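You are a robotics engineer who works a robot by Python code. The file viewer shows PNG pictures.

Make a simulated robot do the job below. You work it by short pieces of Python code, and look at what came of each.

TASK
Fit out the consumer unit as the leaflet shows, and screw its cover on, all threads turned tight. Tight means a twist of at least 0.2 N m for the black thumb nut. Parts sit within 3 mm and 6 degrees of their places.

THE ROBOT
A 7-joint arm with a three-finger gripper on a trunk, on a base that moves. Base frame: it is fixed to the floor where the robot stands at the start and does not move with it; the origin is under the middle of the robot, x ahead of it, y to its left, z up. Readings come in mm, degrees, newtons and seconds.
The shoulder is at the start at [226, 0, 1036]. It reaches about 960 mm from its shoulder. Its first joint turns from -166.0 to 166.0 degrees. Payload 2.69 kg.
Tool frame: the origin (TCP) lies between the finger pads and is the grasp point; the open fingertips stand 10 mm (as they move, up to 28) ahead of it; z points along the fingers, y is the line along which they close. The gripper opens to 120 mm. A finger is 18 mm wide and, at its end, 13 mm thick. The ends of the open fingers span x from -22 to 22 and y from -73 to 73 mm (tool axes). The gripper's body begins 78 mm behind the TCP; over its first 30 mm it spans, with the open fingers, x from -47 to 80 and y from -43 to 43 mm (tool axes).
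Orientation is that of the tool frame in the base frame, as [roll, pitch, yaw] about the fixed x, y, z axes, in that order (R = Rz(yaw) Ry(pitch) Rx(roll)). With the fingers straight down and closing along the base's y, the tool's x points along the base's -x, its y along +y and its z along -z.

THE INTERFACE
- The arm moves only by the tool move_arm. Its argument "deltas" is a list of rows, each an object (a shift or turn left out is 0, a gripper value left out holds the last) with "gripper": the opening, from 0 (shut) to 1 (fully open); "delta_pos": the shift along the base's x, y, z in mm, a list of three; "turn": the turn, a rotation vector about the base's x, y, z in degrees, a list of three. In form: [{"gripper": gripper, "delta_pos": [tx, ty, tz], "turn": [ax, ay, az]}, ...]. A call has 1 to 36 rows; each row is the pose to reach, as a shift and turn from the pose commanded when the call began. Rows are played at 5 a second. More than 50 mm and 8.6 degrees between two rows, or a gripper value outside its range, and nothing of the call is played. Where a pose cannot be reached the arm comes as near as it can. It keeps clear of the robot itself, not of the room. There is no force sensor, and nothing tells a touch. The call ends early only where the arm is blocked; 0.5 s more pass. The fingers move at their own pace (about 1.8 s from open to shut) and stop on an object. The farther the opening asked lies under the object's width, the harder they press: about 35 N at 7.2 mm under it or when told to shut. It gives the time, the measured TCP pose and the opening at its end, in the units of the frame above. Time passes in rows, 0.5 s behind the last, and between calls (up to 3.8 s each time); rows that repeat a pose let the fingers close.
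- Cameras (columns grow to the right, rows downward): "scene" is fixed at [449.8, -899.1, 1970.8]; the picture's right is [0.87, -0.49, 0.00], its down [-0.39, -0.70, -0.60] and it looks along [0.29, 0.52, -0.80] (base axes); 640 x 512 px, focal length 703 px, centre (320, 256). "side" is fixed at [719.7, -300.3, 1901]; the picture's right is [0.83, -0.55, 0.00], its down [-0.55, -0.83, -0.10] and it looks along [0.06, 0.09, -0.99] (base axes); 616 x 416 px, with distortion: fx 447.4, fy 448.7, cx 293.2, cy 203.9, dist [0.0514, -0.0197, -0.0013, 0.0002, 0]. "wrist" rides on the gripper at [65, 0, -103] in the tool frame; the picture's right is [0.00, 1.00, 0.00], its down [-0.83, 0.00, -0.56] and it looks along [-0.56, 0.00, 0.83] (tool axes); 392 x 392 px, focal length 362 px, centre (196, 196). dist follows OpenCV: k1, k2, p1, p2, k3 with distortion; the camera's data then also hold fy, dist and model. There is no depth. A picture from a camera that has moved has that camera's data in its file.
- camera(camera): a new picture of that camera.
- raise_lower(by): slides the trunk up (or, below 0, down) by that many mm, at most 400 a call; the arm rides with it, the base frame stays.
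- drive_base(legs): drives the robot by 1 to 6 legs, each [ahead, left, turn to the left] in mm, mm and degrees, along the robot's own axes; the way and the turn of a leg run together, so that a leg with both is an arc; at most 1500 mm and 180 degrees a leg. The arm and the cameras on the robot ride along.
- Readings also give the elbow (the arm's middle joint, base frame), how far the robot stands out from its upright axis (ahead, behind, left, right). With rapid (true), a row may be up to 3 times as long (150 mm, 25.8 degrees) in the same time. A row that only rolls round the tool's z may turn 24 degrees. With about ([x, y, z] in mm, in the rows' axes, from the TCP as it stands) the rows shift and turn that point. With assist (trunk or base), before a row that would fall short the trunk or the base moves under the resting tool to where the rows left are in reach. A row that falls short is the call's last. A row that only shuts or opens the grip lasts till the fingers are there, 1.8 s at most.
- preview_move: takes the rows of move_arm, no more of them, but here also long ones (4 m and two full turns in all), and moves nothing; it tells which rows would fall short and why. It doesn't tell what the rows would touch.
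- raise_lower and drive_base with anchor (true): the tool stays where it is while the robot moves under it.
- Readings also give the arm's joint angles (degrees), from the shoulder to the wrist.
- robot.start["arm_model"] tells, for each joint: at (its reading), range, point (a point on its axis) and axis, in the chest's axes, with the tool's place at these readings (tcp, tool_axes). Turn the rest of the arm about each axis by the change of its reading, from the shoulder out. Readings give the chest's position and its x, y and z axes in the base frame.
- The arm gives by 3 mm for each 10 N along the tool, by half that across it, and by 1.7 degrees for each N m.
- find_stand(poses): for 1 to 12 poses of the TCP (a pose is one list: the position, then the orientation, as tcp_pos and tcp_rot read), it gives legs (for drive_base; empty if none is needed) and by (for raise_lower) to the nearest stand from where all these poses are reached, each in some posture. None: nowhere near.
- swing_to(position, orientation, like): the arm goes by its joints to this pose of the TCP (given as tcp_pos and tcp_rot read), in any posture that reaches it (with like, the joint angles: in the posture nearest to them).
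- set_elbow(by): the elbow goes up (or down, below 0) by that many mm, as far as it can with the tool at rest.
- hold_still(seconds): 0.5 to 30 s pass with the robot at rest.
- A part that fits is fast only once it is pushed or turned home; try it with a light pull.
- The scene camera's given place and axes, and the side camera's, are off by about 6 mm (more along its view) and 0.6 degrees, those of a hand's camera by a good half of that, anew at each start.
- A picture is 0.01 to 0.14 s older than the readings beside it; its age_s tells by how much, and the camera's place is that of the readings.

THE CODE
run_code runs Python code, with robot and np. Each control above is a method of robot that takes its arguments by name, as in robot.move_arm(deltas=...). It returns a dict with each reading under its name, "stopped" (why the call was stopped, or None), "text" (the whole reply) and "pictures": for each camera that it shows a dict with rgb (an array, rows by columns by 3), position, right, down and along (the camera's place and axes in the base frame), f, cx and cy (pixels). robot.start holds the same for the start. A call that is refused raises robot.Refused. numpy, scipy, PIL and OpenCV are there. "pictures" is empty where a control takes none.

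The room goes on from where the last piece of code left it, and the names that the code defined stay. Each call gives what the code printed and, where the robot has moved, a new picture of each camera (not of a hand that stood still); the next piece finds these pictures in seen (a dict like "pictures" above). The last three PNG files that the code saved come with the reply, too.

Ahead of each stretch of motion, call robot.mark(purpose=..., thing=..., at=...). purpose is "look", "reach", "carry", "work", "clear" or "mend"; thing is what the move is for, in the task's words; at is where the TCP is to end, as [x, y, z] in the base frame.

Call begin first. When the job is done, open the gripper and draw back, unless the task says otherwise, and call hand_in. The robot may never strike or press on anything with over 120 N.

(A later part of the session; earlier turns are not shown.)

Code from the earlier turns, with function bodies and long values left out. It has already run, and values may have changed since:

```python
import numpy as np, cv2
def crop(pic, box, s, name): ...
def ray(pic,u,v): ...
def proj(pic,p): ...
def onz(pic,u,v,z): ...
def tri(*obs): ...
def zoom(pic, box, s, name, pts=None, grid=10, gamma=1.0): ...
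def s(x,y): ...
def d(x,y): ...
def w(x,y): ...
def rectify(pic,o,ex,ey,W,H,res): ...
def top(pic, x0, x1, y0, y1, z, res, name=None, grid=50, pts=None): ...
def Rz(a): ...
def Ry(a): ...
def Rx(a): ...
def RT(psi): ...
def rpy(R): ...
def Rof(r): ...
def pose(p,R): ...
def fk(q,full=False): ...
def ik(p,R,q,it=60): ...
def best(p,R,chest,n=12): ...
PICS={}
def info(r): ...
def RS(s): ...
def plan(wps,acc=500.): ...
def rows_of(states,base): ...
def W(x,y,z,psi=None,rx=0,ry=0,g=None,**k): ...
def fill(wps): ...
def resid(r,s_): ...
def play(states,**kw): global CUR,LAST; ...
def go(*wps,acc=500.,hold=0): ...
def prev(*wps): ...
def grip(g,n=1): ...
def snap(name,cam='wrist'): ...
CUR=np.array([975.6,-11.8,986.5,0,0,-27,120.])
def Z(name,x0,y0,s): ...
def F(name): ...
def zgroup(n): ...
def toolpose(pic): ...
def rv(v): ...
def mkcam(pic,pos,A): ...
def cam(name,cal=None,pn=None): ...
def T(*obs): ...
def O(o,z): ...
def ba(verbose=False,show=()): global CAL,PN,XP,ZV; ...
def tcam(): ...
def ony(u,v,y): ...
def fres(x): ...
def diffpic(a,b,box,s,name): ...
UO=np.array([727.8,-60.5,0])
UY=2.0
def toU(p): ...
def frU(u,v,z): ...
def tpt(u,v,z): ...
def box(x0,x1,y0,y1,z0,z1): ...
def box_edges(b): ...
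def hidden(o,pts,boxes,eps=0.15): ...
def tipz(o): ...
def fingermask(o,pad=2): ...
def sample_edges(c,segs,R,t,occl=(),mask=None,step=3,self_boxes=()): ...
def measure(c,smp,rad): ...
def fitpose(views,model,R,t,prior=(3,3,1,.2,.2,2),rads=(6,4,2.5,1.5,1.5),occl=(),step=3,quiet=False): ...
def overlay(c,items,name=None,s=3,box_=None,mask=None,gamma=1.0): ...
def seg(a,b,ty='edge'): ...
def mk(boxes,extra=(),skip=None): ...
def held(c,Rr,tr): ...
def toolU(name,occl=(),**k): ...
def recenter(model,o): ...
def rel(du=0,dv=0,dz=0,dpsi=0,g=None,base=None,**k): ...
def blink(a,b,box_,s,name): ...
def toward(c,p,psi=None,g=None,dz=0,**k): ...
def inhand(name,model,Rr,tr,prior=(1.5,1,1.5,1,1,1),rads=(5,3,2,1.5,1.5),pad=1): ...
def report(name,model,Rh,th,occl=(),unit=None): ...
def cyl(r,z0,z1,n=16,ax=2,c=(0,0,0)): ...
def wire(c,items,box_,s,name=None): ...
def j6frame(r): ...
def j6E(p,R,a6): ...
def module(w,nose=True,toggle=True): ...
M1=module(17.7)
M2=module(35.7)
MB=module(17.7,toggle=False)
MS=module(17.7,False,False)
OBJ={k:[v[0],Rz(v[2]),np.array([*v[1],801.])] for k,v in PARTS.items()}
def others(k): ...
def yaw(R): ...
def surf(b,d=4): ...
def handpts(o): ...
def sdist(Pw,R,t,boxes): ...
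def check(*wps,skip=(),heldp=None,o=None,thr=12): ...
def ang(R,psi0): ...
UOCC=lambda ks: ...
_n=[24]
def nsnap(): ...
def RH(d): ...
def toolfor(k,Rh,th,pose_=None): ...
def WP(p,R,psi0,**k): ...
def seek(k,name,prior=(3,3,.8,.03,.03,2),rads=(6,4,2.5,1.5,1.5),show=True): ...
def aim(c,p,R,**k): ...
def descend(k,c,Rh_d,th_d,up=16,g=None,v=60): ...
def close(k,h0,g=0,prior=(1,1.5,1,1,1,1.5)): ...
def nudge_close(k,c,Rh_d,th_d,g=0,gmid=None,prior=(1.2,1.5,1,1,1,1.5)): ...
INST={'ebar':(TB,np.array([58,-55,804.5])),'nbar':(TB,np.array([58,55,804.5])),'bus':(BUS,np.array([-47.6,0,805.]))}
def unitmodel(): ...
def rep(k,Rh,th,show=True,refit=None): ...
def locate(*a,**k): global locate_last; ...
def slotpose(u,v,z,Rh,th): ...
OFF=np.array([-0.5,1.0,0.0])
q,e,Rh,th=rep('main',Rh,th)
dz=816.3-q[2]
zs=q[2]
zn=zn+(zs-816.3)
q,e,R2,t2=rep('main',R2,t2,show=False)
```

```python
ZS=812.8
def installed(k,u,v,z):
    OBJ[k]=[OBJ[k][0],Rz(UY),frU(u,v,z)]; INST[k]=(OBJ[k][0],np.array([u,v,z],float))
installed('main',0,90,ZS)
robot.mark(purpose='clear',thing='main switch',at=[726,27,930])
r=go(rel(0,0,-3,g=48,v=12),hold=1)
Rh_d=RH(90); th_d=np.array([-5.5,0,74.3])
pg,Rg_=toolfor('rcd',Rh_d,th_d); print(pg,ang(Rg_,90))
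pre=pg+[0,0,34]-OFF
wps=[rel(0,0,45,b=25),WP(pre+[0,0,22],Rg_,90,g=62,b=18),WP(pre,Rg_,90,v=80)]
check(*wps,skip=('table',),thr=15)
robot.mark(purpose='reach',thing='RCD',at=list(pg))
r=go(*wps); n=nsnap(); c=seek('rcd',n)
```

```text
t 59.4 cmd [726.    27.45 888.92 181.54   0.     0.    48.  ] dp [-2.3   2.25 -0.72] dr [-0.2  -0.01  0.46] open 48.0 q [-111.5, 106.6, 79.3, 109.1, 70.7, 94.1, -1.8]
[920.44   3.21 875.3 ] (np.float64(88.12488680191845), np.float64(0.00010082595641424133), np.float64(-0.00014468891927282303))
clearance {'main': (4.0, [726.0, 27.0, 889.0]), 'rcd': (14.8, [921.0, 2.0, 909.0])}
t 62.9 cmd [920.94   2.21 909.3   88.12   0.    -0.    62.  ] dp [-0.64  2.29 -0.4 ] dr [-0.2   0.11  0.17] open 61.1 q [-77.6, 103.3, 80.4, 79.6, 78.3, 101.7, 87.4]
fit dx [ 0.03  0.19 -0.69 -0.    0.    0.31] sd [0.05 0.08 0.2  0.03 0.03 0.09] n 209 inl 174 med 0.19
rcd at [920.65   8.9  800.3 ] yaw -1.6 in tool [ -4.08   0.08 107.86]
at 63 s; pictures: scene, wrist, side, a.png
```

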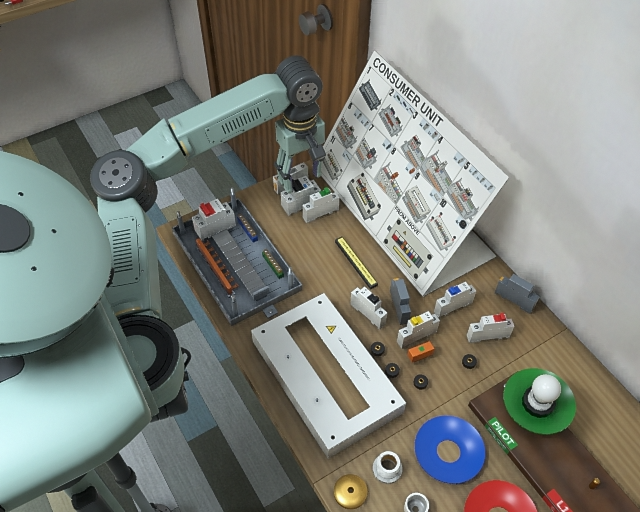

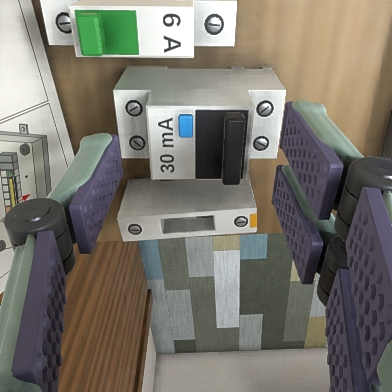

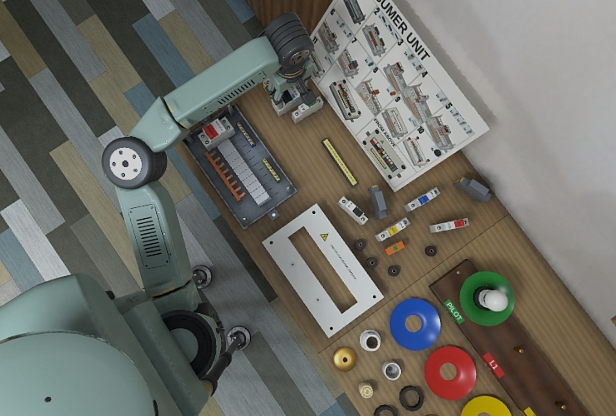

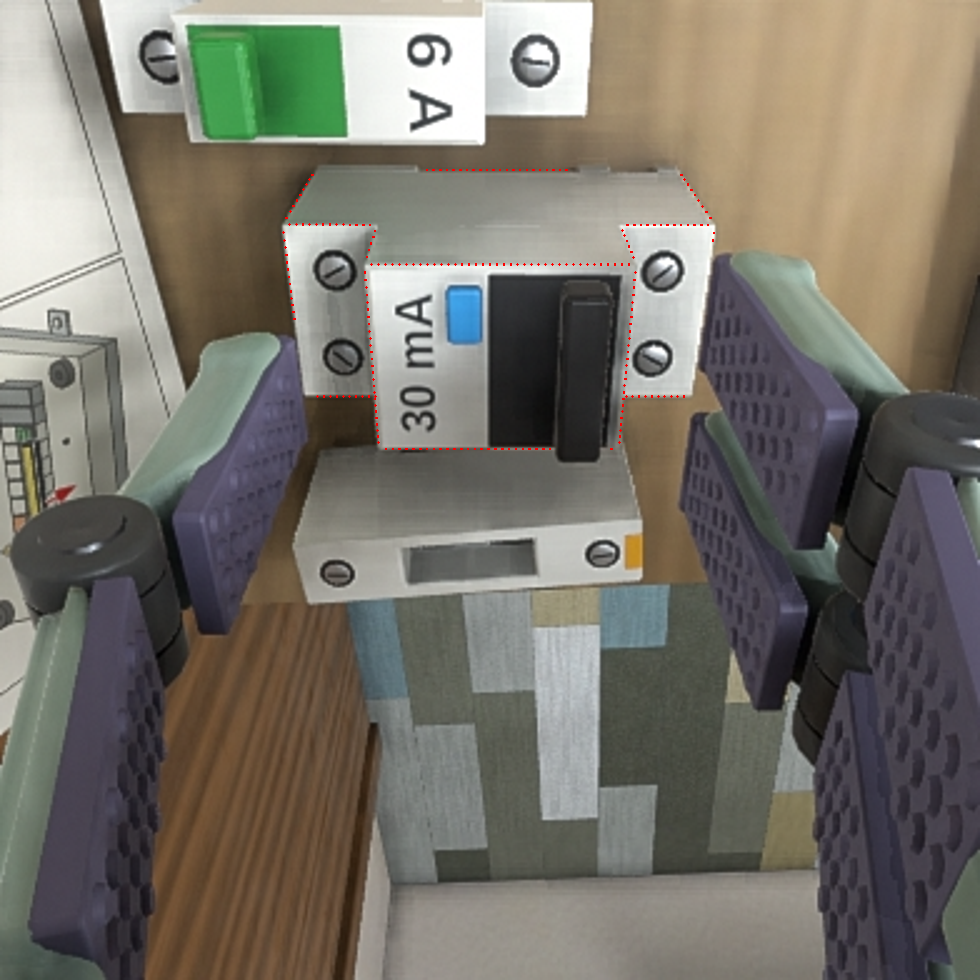

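```python
def descend(k,c,Rh_d,th_d,g=None,v=70):
    pg,Rg_=toolfor(k,Rh_d,th_d)
    go(aim(c,pg,Rg_,v=v,g=g))
    n=nsnap(); c=seek(k,n,prior=(2,2,.8,.05,.05,1),rads=(5,3,2,1.5))
    R,t=OBJ[k][1:]; err=c['R'].T@(t-c['p'])-th_d; print('grasp error',err)
    return c,err
c,err=descend('rcd',c,Rh_d,th_d)
assert np.abs(err).max()<4
Rh,th=nudge_close('rcd',c,Rh_d,th_d,gmid=56)
```

```text
t 63.9 cmd [920.61   0.49 875.73  88.1   -0.     0.    62.  ] dp [-1.21  3.21 -0.83] dr [ 0.  -0.   0.3] open 61.1 q [-78.5, 100.8, 82.3, 82.4, 80.1, 99.1, 86.3]
fit dx [-0.48 -0.72  0.11  0.01  0.01 -0.33] sd [0.06 0.08 0.13 0.05 0.05 0.1 ] n 201 inl 171 med 0.16
rcd at [920.17   8.18 800.41] yaw -1.9 in tool [-5.19 -0.49 74.01]
grasp error [ 0.31 -0.49 -0.29]
t 65.0 cmd [920.61   0.49 875.73  88.1   -0.     0.     0.  ] dp [-1.61  3.01 -1.03] dr [ 0.  -0.   0.3] open 44.7 q [-78.6, 100.8, 82.3, 82.5, 80.1, 99.0, 86.2]
fit dx [ 0.08  0.11  0.29 -0.02  0.29 -0.06] sd [0.12 0.18 0.21 0.27 0.09 0.16] n 125 inl 118 med 0.12
in hand [-5.11 -0.29 74.3 ] [-0.02  0.29 -0.06]
at 65 s; pictures: scene, wrist, side, a.png
```

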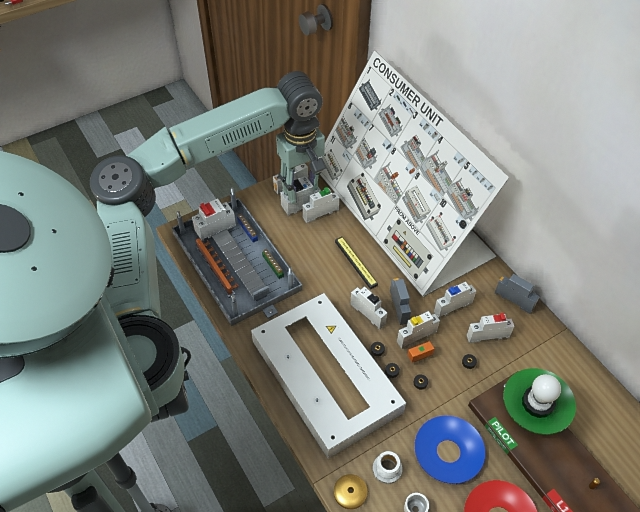

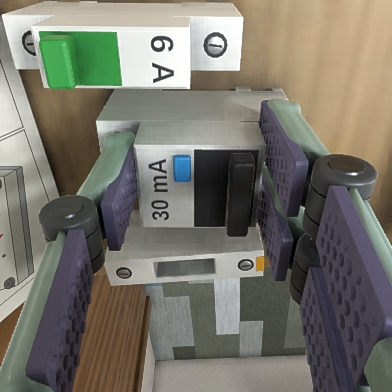

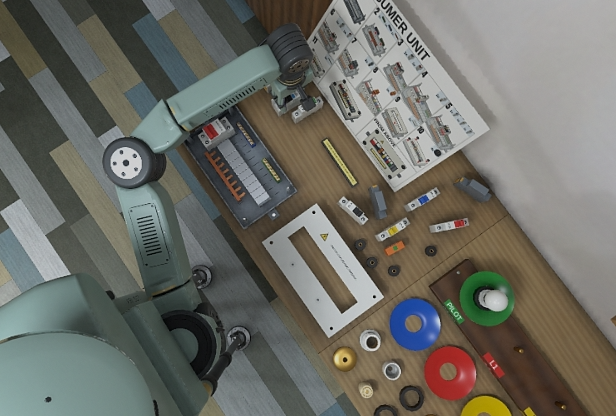

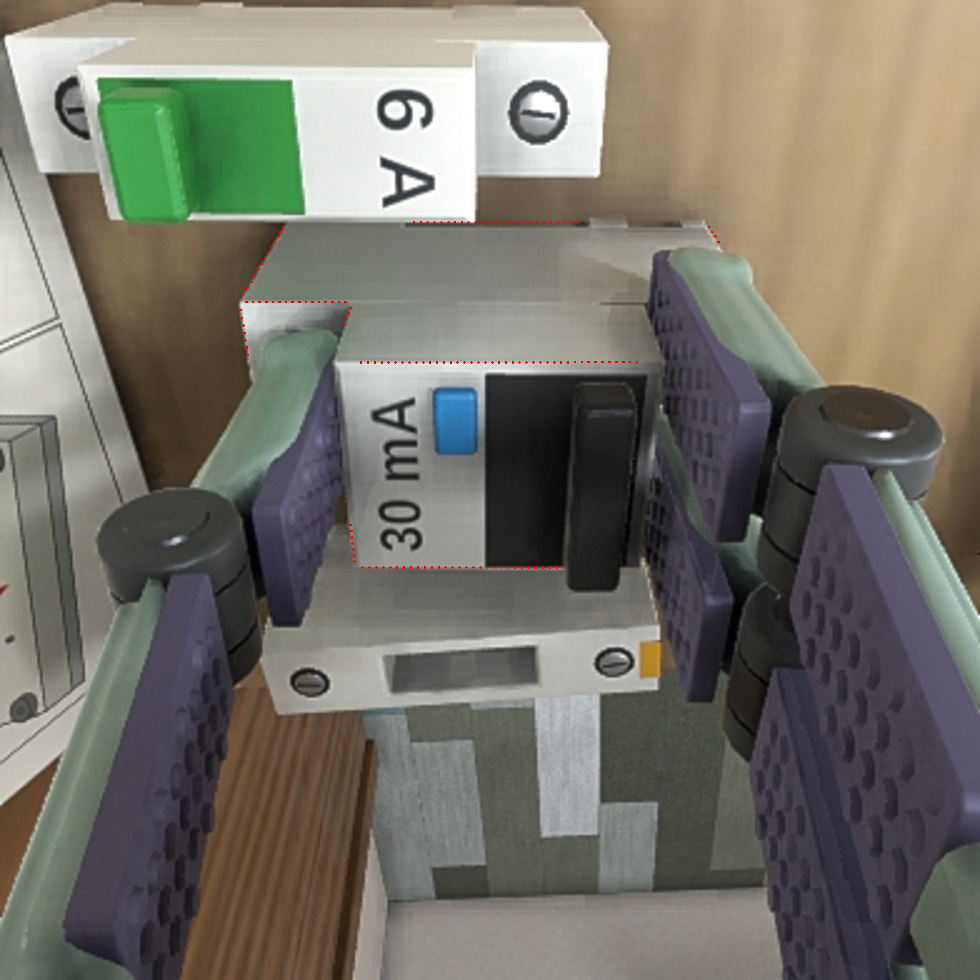

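```python
OFF=np.array([-1.0,1.8,0.0])
ph,Rt_=slotpose(0,48.5,834,Rh,th); ph=ph-OFF; ps=ang(Rt_,90)[0]-0.3
pm=slotpose(95,46,850,Rh,th)[0]
wps=[rel(0,0,50,b=25,v=150),W(*pm,ps,b=30),W(ph[0],ph[1],ph[2]+14,ps,b=12,v=160),W(*ph,ps,v=60)]
check(*wps,skip=('table','rcd'),heldp=(M2,Rh,th),o=45,thr=15)
robot.mark(purpose='carry',thing='RCD',at=list(slotpose(0,54,ZS,Rh,th)[0]))
r=go(*wps)
q,e,Rh,th=rep('rcd',Rh,th,refit=(.7,.7,.7,.5,.5,.5))
```

```text
clearance {'main': (7.7, [727.0, -19.0, 908.0]), 'green': (8.7, [864.0, -9.0, 925.0]), 'nbar': (14.9, [727.0, -19.0, 908.0]), 'bus': (7.5, [727.0, -19.0, 908.0])}
t 67.1 cmd [726.98 -19.32 908.27  91.64   0.     0.     0.  ] dp [-2.58  1.12 -0.37] dr [ 0.01 -0.2  -0.04] open 44.7 q [-110.7, 104.0, 72.6, 115.2, 69.7, 99.0, 80.0]
fit dx [-1.09 -0.41  0.43  0.18 -0.68  0.43] sd [0.12 0.17 0.22 0.21 0.09 0.18] n 128 inl 111 med 0.14
in hand [-6.2  -0.7  74.73] [ 0.18 -0.68  0.43]
fit dx [-0.64  0.03  0.69  0.    0.01 -0.01] sd [0.12 0.17 0.12 0.09 0.07 0.07] n 289 inl 249 med 0.25
tool in unit [ -1.56  41.96 907.17] psi,ry,rx [89.77 -0.01 -0.27] | reading [ -2.2   42.01 907.86]
PART in unit [ -0.49  48.16 832.44] yaw,ry,rx [-0.6  -0.42  0.4 ]
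at 67 s; pictures: scene, wrist, side, a.png
```

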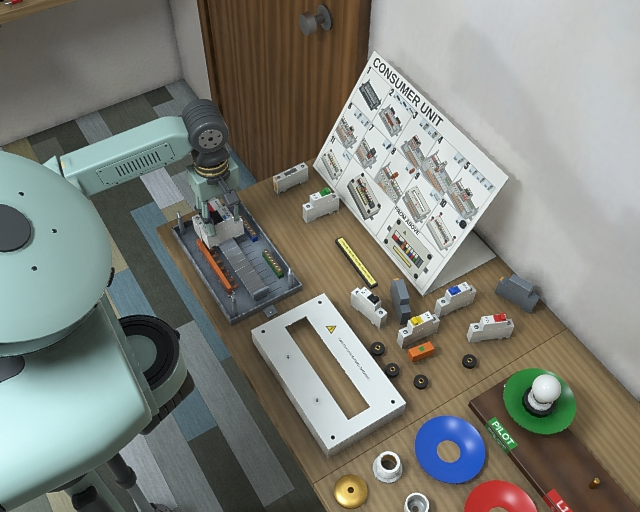

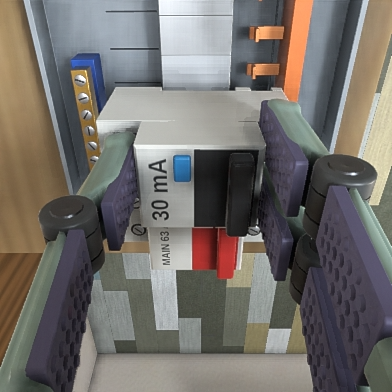

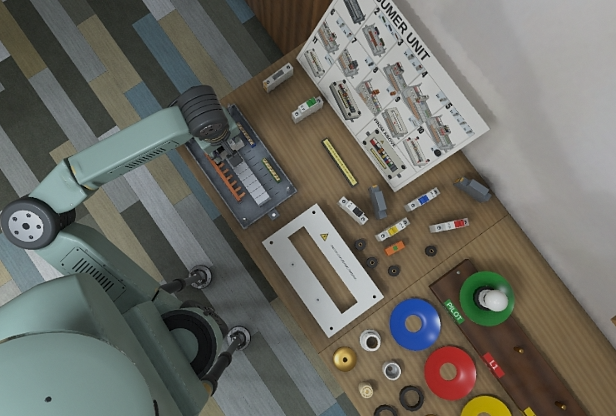

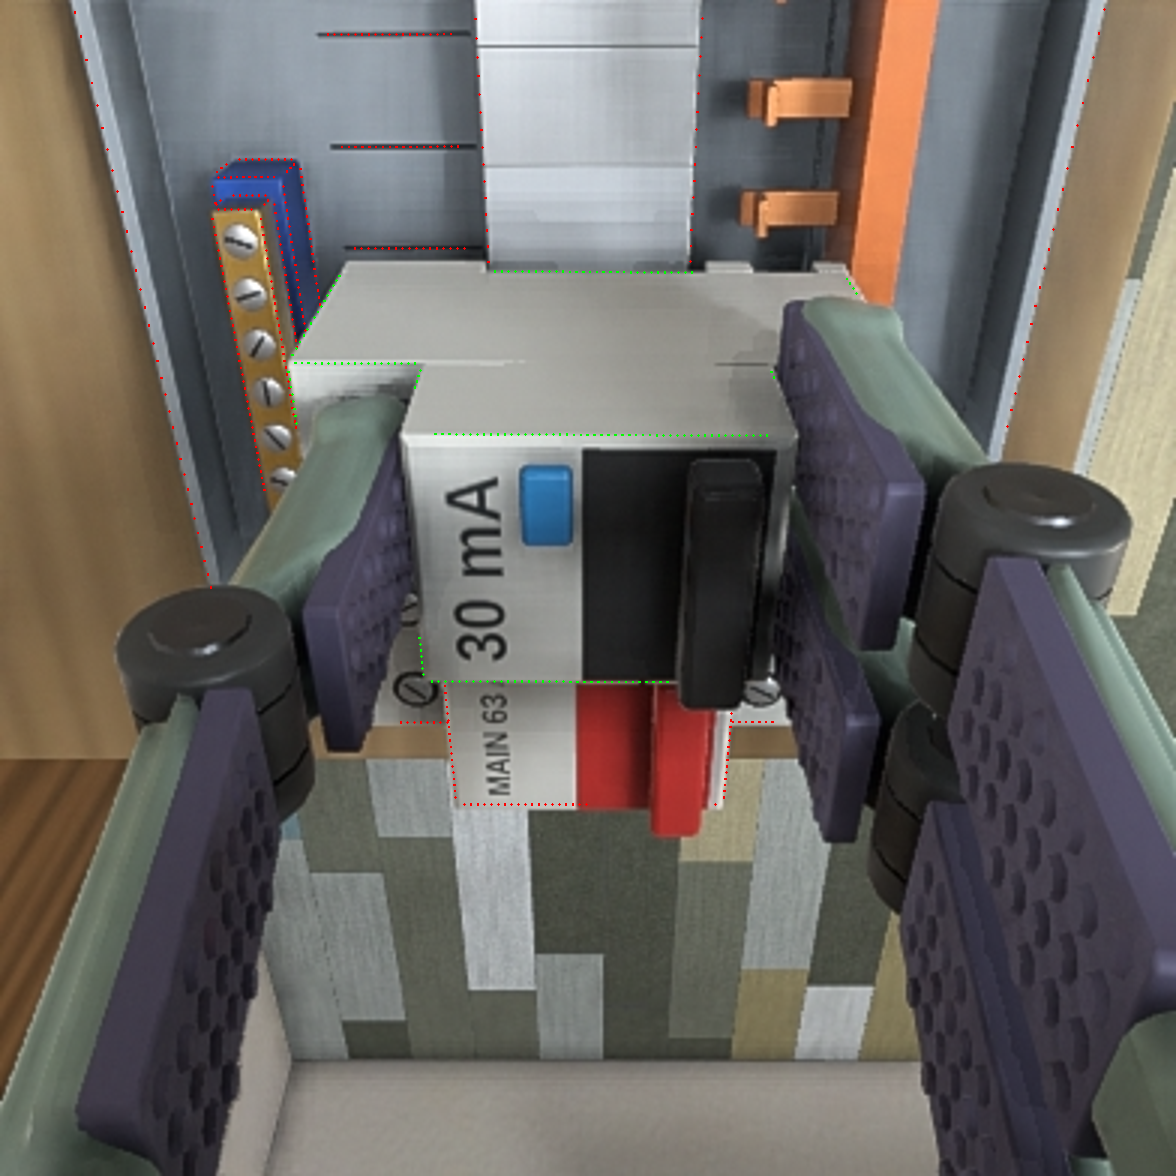

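```python
def onplane(c,u,v,R,t,ax,val):
    o,d_=ray(c,u,v); o=R.T@(o-t); d_=R.T@d_; return o+d_*(val-o[ax])/d_[ax]
mm,R,t=OBJ['green']
c=cam('w15'); R15,t15=fitpose([(cam(n),fingermask(PICS[n]['open'])) for n in ('w15',)],mm,R,t,prior=(1,1,1,.02,.02,.3))
z15=Z('w15',120,240,6)
for X,Y in [(246,128),(305,132),(302,170),(410,153),(492,160),(492,203),(408,192),(690,232),(205,533),(437,569),(442,850)]: print(onplane(c,*z15(X,Y)[1:],R15,t15,1,8.85))
zoom(PICS['w28'],(115,230,300,392),6,'a.png')
zoom(PICS['w%d'%_n[0]],(85,60,300,160),6,'b.png')
print(_n)
```

```text
fit dx [-0.5  -0.5   0.45 -0.    0.   -0.14] sd [0.12 0.64 0.38 0.02 0.02 0.23] n 70 inl 68 med 0.12
[-40.03   8.85   1.41]
[-34.79   8.85   0.74]
[-34.79   8.85   5.41]
[-25.27   8.85   1.26]
[-17.77   8.85   0.5 ]
[-17.85   8.85   5.77]
[-25.37   8.85   6.03]
[0.19 8.85 5.5 ]
[-39.72   8.85  42.8 ]
[-22.57   8.85  43.16]
[-22.11   8.85  64.02]
[39]
at 67 s; pictures: a.png, b.png
```

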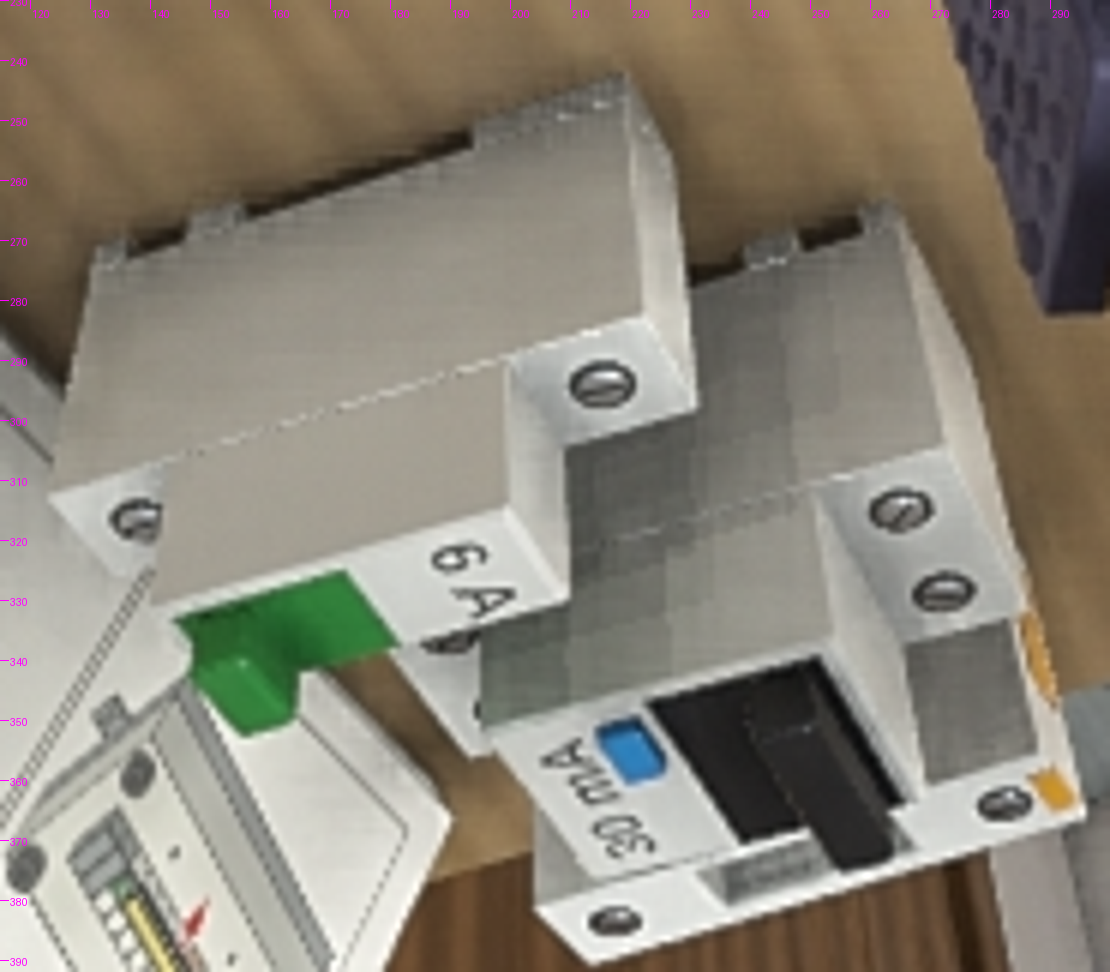

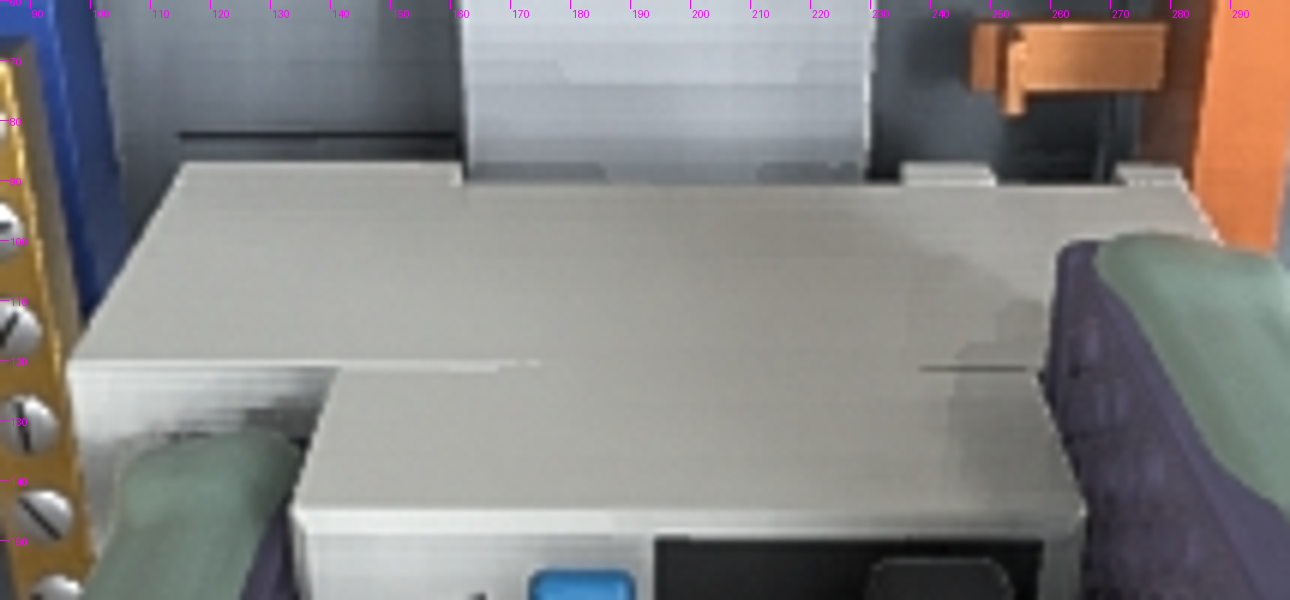

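```python
HS,HN=42.4,63.4
def module(w,nose=True,toggle=True):
    h=w/2; bx=[box(-40,40,-h,h,5,HS),box(17.85,40,-h,h,0,5),box(-25.3,-17.85,-h,h,0,5),box(-40,-34.8,-h,h,0,5)]; E=[]
    for sg in(-1,1):
        y=sg*h
        E+=[seg((-17.85,y,5),(17.85,y,5)),seg((17.85,y,0),(40,y,0)),seg((-25.3,y,0),(-17.85,y,0)),seg((-40,y,0),(-34.8,y,0)),seg((-34.8,y,5),(-25.3,y,5))]
        E+=[seg((x,y,0),(x,y,5)) for x in (17.85,-17.85,-25.3,-34.8)]
        E+=[seg((x,y,0),(x,y,HS)) for x in (40,-40)]
        E+=[seg((sg*40,-h,z),(sg*40,h,z)) for z in (0,HS)]
        if nose:
            E+=[seg((-40,y,HS),(-22.5,y,HS)),seg((22.5,y,HS),(40,y,HS)),seg((-22.5,y,HN),(22.5,y,HN))]+[seg((x,y,HS),(x,y,HN)) for x in(22.5,-22.5)]
            E+=[seg((sg*22.5,-h,z),(sg*22.5,h,z)) for z in (HS,HN)]
        else: E+=[seg((-40,y,HS),(40,y,HS))]
    if nose: bx.append(box(-22.5,22.5,-h,h,HS,HN))
    if toggle: bx+=[box(-20,-10,-h+2,h-2,HN,HN+8)]
    return {'e':E,'b':bx}
old={id(M1):module(17.7),id(M2):module(35.7),id(MB):module(17.7,toggle=False),id(MS):module(17.7,False,False)}
new=[old[id(x)] for x in (M1,M2,MB,MS)]
for k in OBJ:
    if id(OBJ[k][0]) in old: OBJ[k][0]=old[id(OBJ[k][0])]
M1,M2,MB,MS=new
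ZS=813.8; installed('main',0,90,ZS)
for n in ('w38','w39'):
    Rh,th=inhand(n,M2,RH(90),[-5.3,-0.4,73.5],prior=(1,1,1,.5,.5,.5))
c=cam('w39'); um=unitmodel(); q,e=report('w39',M2,Rh,th,unit=um)
Ru_,tu_=locate_last
R,t=fitpose([(c,fingermask(45))],M2,Ru_,tu_+Ru_@np.array([0,90,ZS]),prior=(1,.2,1.5,.02,.02,.05),occl=[(*held(c,Rh,th),M2['b'])]); print('main',Ru_.T@(t-tu_))
overlay(c,[(um,Ru_,tu_),(M2,*held(c,Rh,th))],'a.png',s=5,box_=(60,0,330,280),mask=fingermask(45,0))
```

```text
fit dx [-0.2   0.11  0.12 -0.18 -0.03  0.17] sd [0.08 0.12 0.2  0.19 0.08 0.12] n 162 inl 152 med 0.14
in hand [-5.5  -0.29 73.62] [-0.18 -0.03  0.17]
fit dx [-0.14  0.11  0.18 -0.14  0.05  0.18] sd [0.08 0.12 0.2  0.17 0.08 0.12] n 169 inl 149 med 0.16
in hand [-5.44 -0.29 73.68] [-0.14  0.05  0.18]
fit dx [-0.59  0.05  0.81  0.02  0.02 -0.07] sd [0.11 0.17 0.12 0.09 0.07 0.07] n 310 inl 258 med 0.30
tool in unit [ -1.61  41.95 907.05] psi,ry,rx [89.83  0.01 -0.28] | reading [ -2.2   42.01 907.86]
PART in unit [ -0.94  47.38 833.37] yaw,ry,rx [-0.35 -0.14 -0.05]
fit dx [ 0.09  0.02  0.7  -0.   -0.    0.  ] sd [0.08 0.18 0.2  0.02 0.02 0.05] n 56 inl 51 med 0.11
main [  0.09  90.02 814.5 ]
at 67 s; pictures: a.png
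```

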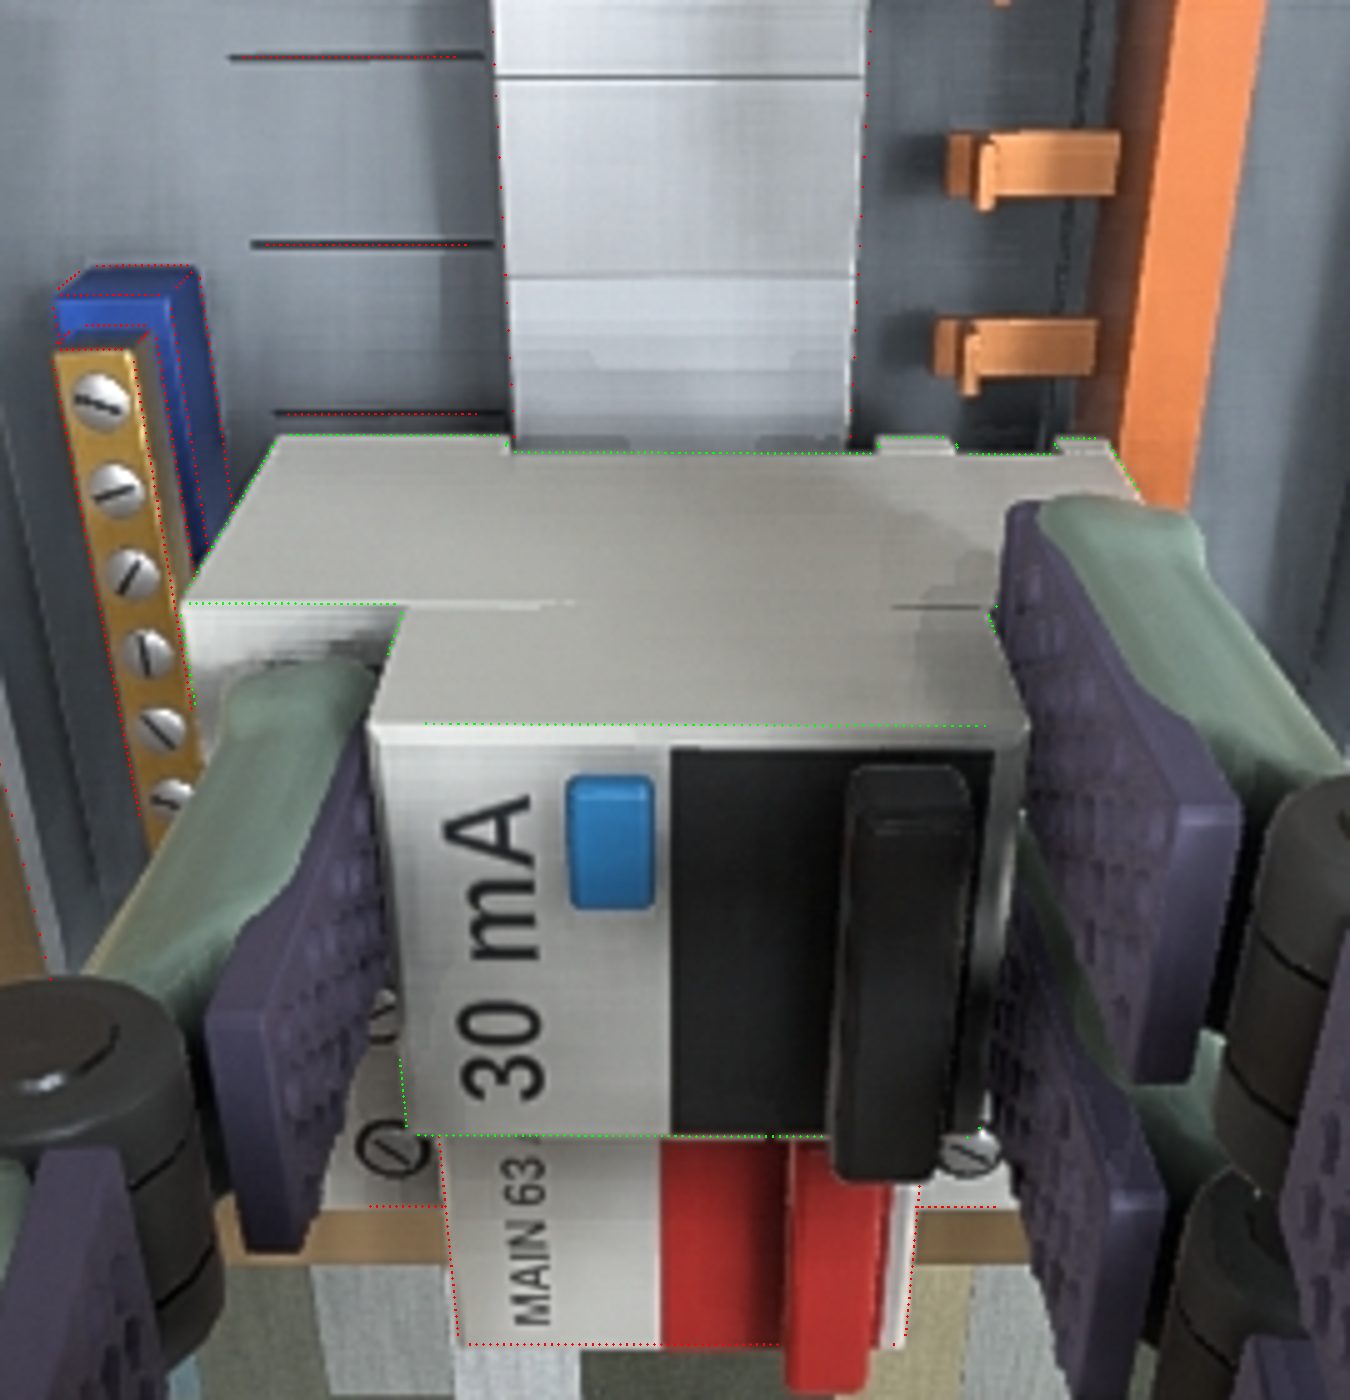

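```python
ZS=814.3; installed('main',0,90,ZS)
r=go(rel(-q[0]*0.8,53.0-q[1],822.3-q[2],-e[0],v=25))
q,e,Rh,th=rep('rcd',Rh,th,show=False)
```

```text
t 68.0 cmd [727.53 -13.68 897.21  91.98   0.     0.     0.  ] dp [-2.23  0.98 -2.01] dr [ 0.01 -0.3   0.42] open 44.7 q [-110.6, 103.1, 74.0, 115.1, 71.2, 98.2, 80.1]
fit dx [-0.34  0.55  0.58  0.01  0.03  0.03] sd [0.09 0.15 0.09 0.09 0.06 0.06] n 330 inl 300 med 0.27
tool in unit [ -0.39  47.4  895.05] psi,ry,rx [90.4   0.02 -0.3 ] | reading [ -0.71  47.96 895.64]
PART in unit [  0.24  52.82 821.37] yaw,ry,rx [ 0.22 -0.16 -0.06]
at 68 s; pictures: scene, wrist, side
```

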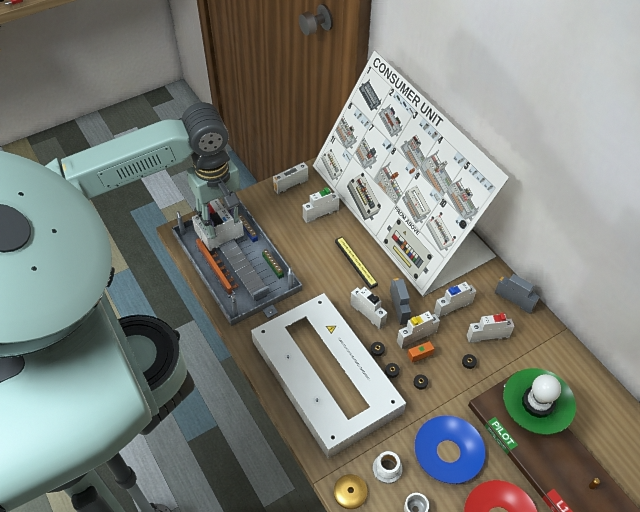

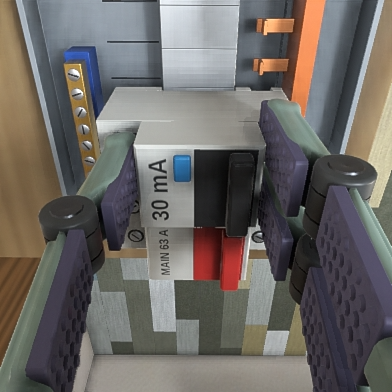

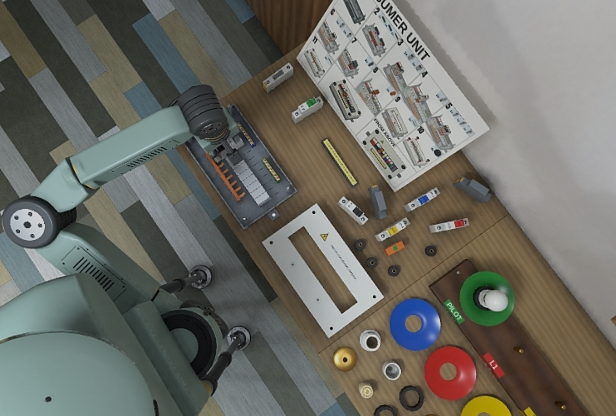

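```python
def press(k,q,e,Rh,th,u,v,z,thing,over=7,pull=3.5,tol=1.0):
    robot.mark(purpose='work',thing=thing,at=list(slotpose(u,v,z,Rh,th)[0]))
    dz=z-q[2]; zn=CUR[2]+dz; du,dv=u-q[0],v-q[1]; dp=-e[0]*0.7
    go(rel(du,dv,-1.2,dp,v=12,b=1),rel(du,dv,dz-over,dp,v=16))
    q,e,R2,t2=rep(k,Rh,th,refit=(.7,.7,1,.7,.7,.5))
    if q[2]<z+tol:
        go(rel(0,0,zn+pull-CUR[2],v=30)); q1=q
        q,e,R2,t2=rep(k,R2,t2,refit=(.7,.7,1,.7,.7,.5)); print('rise under pull %.2f'%(q[2]-q1[2]))
    else: print('NOT SEATED')
    return q,e,R2,t2
q,e,R2,t2=press('rcd',q,e,Rh,th,0,54,ZS,'RCD')
```

```text
t 69.2 cmd [727.25 -12.51 883.14  91.83   0.     0.     0.  ] dp [-1.75  1.51  4.46] dr [-0.11  0.2   0.37] open 44.7 q [-110.3, 102.6, 75.1, 115.1, 72.0, 97.8, 80.2]
fit dx [-0.04  0.06  0.03 -0.14  0.02  0.07] sd [0.08 0.11 0.2  0.18 0.08 0.12] n 166 inl 148 med 0.19
in hand [-5.48 -0.23 73.72] [-0.14  0.02  0.07]
fit dx [-0.86  0.07 -0.11  0.05  0.16  0.02] sd [0.08 0.12 0.1  0.08 0.06 0.07] n 378 inl 300 med 0.31
tool in unit [ -0.16  49.11 887.68] psi,ry,rx [90.3   0.22  0.  ] | reading [ -1.01  49.22 887.57]
PART in unit [  0.04  54.31 813.94] yaw,ry,rx [ 0.05  0.27 -0.29]
t 69.8 cmd [727.25 -12.51 893.64  91.83   0.     0.     0.  ] dp [-1.75  1.51 -6.04] dr [-0.11  0.2   0.37] open 44.7 q [-110.5, 102.7, 74.9, 115.1, 71.8, 97.9, 80.3]
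fit dx [ 0.    0.    0.   -0.01  0.01  0.  ] sd [0.08 0.11 0.2  0.18 0.08 0.12] n 168 inl 149 med 0.21
in hand [-5.48 -0.23 73.72] [-0.01  0.01  0.  ]
fit dx [-0.87  0.05 -0.07  0.05  0.16  0.03] sd [0.08 0.12 0.1  0.08 0.06 0.07] n 379 inl 298 med 0.29
tool in unit [ -0.15  49.13 887.68] psi,ry,rx [90.29  0.23  0.01] | reading [ -1.02  49.21 887.61]
PART in unit [  0.04  54.31 813.94] yaw,ry,rx [ 0.03  0.29 -0.3 ]
rise under pull 0.00
at 70 s; pictures: scene, wrist, side, a.png
```

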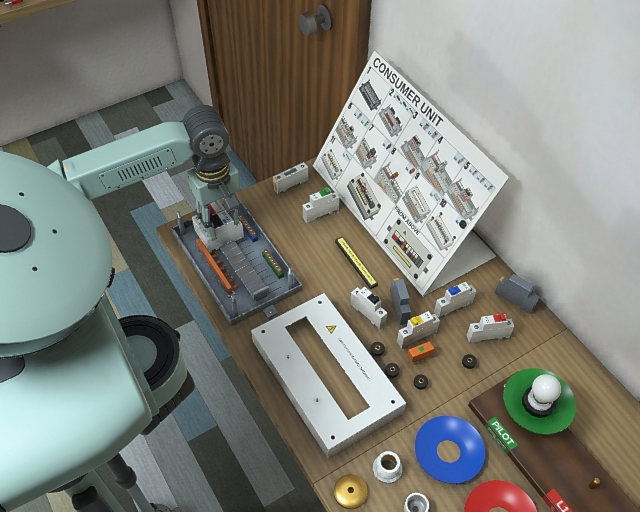

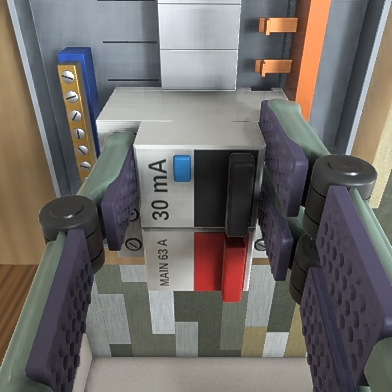

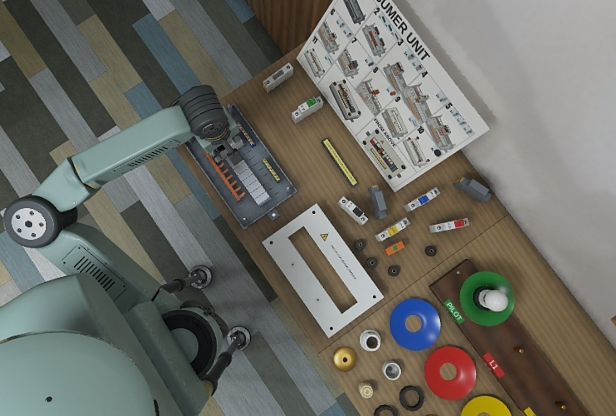

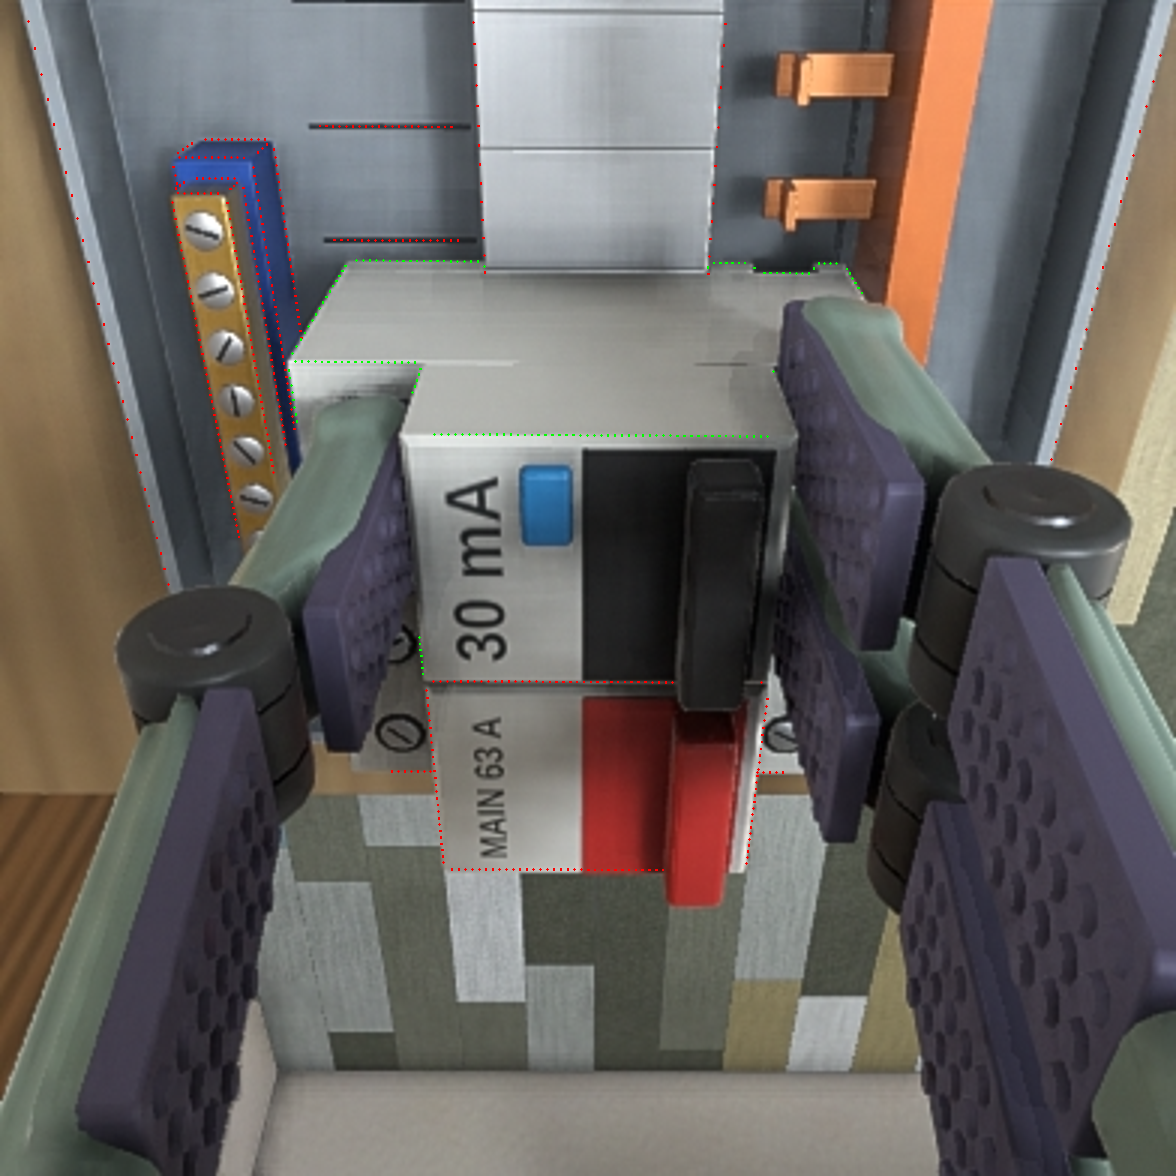

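```python
ZS=814.1; installed('rcd',0,54,ZS); installed('main',0,90,ZS)
robot.mark(purpose='clear',thing='RCD',at=[727,-12,930])
r=go(rel(0,0,-3,g=54,v=12),hold=1)
Rh_d=RH(90); th_d=np.array([-1.5,0,49.4])
pg,Rg_=toolfor('spd',Rh_d,th_d); print(pg,ang(Rg_,90))
pre=pg+[0,0,26]-OFF
wps=[rel(0,0,38,b=20),WP(pre+[-60,-20,48],Rg_,90,g=90,b=30),WP(pre+[0,0,22],Rg_,90,g=96,b=18),WP(pre,Rg_,90,v=80)]
check(*wps,skip=('table',),thr=15)
robot.mark(purpose='reach',thing='surge protector base',at=list(pg))
r=go(*wps); n=nsnap(); c=seek('spd',n)
```

```text
t 70.6 cmd [727.25 -12.51 890.64  91.83   0.     0.    54.  ] dp [-2.15  3.11 -1.14] dr [-0.    0.    0.47] open 54.5 q [-110.5, 102.7, 74.8, 114.9, 71.9, 98.0, 80.5]
[928.82  68.43 850.49] (np.float64(93.68461124073463), np.float64(0.00011956570288261349), np.float64(-2.01525989579756e-05))
clearance {'main': (3.9, [727.0, -13.0, 891.0]), 'rcd': (3.3, [727.0, -13.0, 891.0])}
t 72.9 cmd [929.82  66.63 876.49  93.68   0.    -0.    96.  ] dp [-1.92  3.17 -2.39] dr [-0.19 -0.21  0.02] open 96.2 q [-76.3, 102.2, 86.2, 68.9, 79.6, 97.7, 92.5]
fit dx [-0.04  1.   -0.26  0.01 -0.   -0.02] sd [0.05 0.07 0.15 0.03 0.03 0.07] n 235 inl 225 med 0.16
spd at [928.69  70.93 800.82] yaw 3.7 in tool [-0.81 -0.69 73.06]
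at 73 s; pictures: scene, wrist, side, a.png
```

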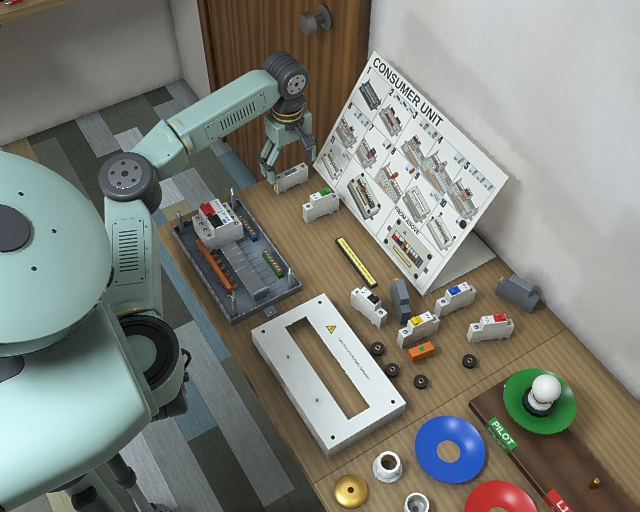

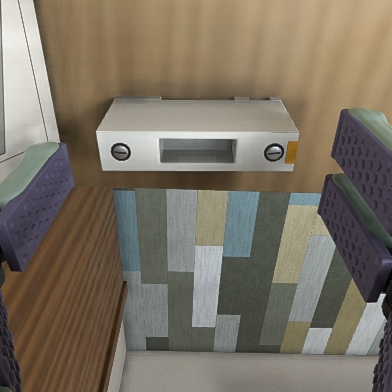

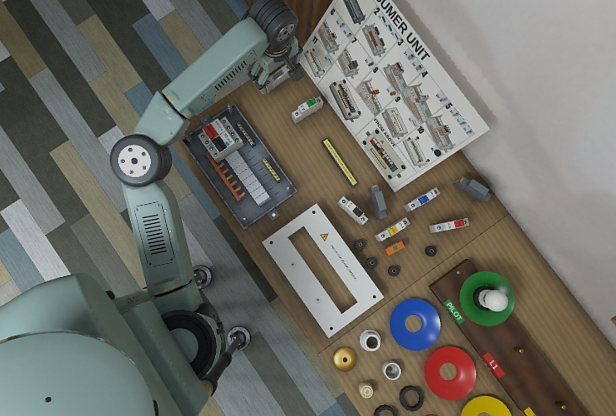

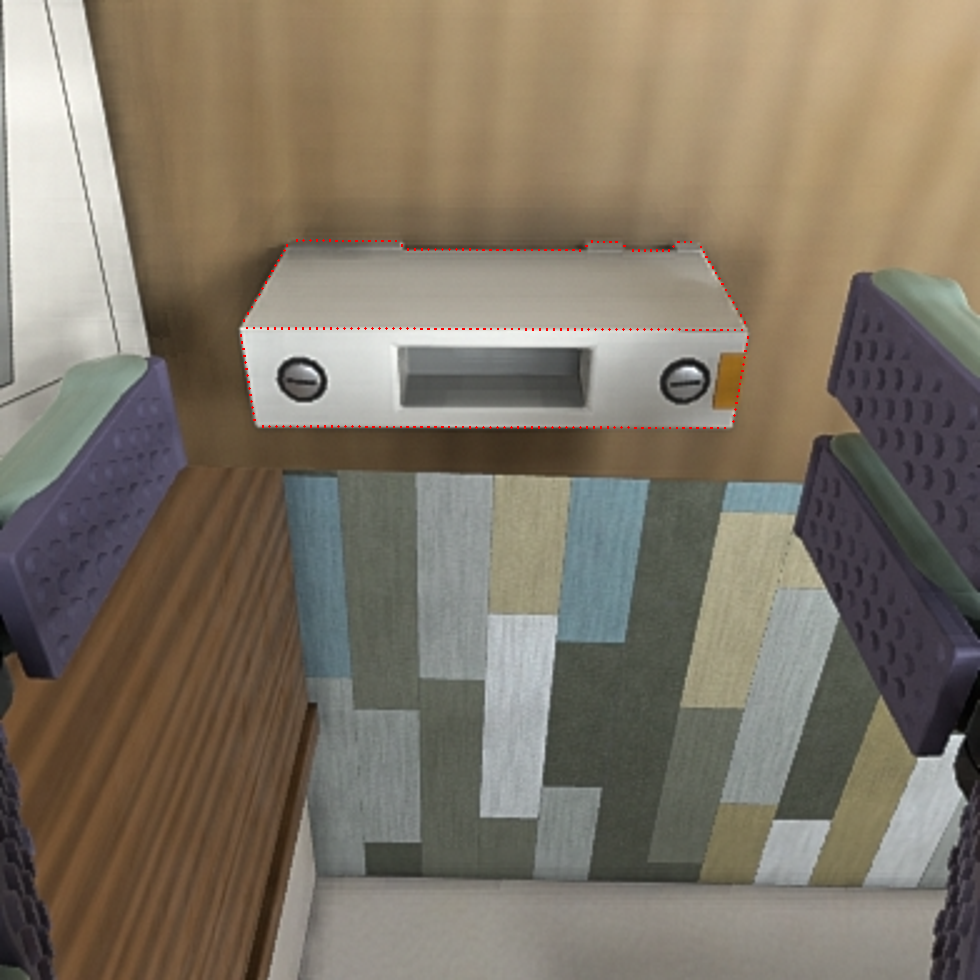

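```python
mm,R,t=OBJ['spd']; n_spd=n
for X,Y in [(393,343),(596,345),(397,411),(590,412),(399,347),(589,348),(402,406),(584,407),(403,375),(580,376)]: print(onplane(c,X/2.5,Y/2.5,R,t,2,HS))
print(ony(163/2.5,358/2.5,-48.1),ony(187/2.5,465/2.5,-48.1),ony(855/2.5,277/2.5,48.1),ony(828/2.5,388/2.5,48.1),tipz(96.2))
c,err=descend('spd',c,Rh_d,th_d)
assert np.abs(err).max()<4
Rh,th=nudge_close('spd',c,Rh_d,th_d,gmid=91)
```

```text
[16.1  -6.42 42.4 ]
[-16.09  -6.2   42.4 ]
[16.12  5.81 42.4 ]
[-15.92   5.87  42.4 ]
[15.18 -5.73 42.4 ]
[-15.02  -5.68  42.4 ]
[15.24  4.87 42.4 ]
[-14.87   4.93  42.4 ]
[14.79 -0.81 42.4 ]
[-13.87  -0.75  42.4 ]
[ 10.21 -48.1   16.13] [ -7.93 -48.1   16.33] [21.93 48.1  16.94] [ 4.85 48.1  17.28] 18.849888359535484
t 73.7 cmd [930.8   65.68 852.82  93.55   0.01  -0.    96.  ] dp [-1.    2.02 -2.72] dr [-0.2  -0.21  0.15] open 96.4 q [-76.5, 100.5, 87.4, 70.4, 80.7, 95.8, 91.7]
fit dx [-0.07 -0.63  0.07  0.02  0.    0.12] sd [0.05 0.06 0.11 0.04 0.05 0.07] n 274 inl 239 med 0.11
spd at [928.62  70.3  800.9 ] yaw 3.8 in tool [-3.11  0.94 49.58]
grasp error [-1.61  0.94  0.18]
t 74.8 cmd [929.94  66.96 852.63  93.5    0.03   0.     0.  ] dp [-0.44  1.64 -1.73] dr [-0.22 -0.11  0.2 ] open 79.8 q [-76.6, 100.5, 87.4, 70.1, 80.7, 95.9, 92.0]
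fit dx [ 0.58  0.26  0.25  0.2  -0.42  0.34] sd [0.08 0.09 0.19 0.4  0.11 0.23] n 214 inl 210 med 0.14
in hand [-0.92 -0.14 49.65] [ 0.2  -0.42  0.34]
at 75 s; pictures: scene, wrist, side, a.png
```

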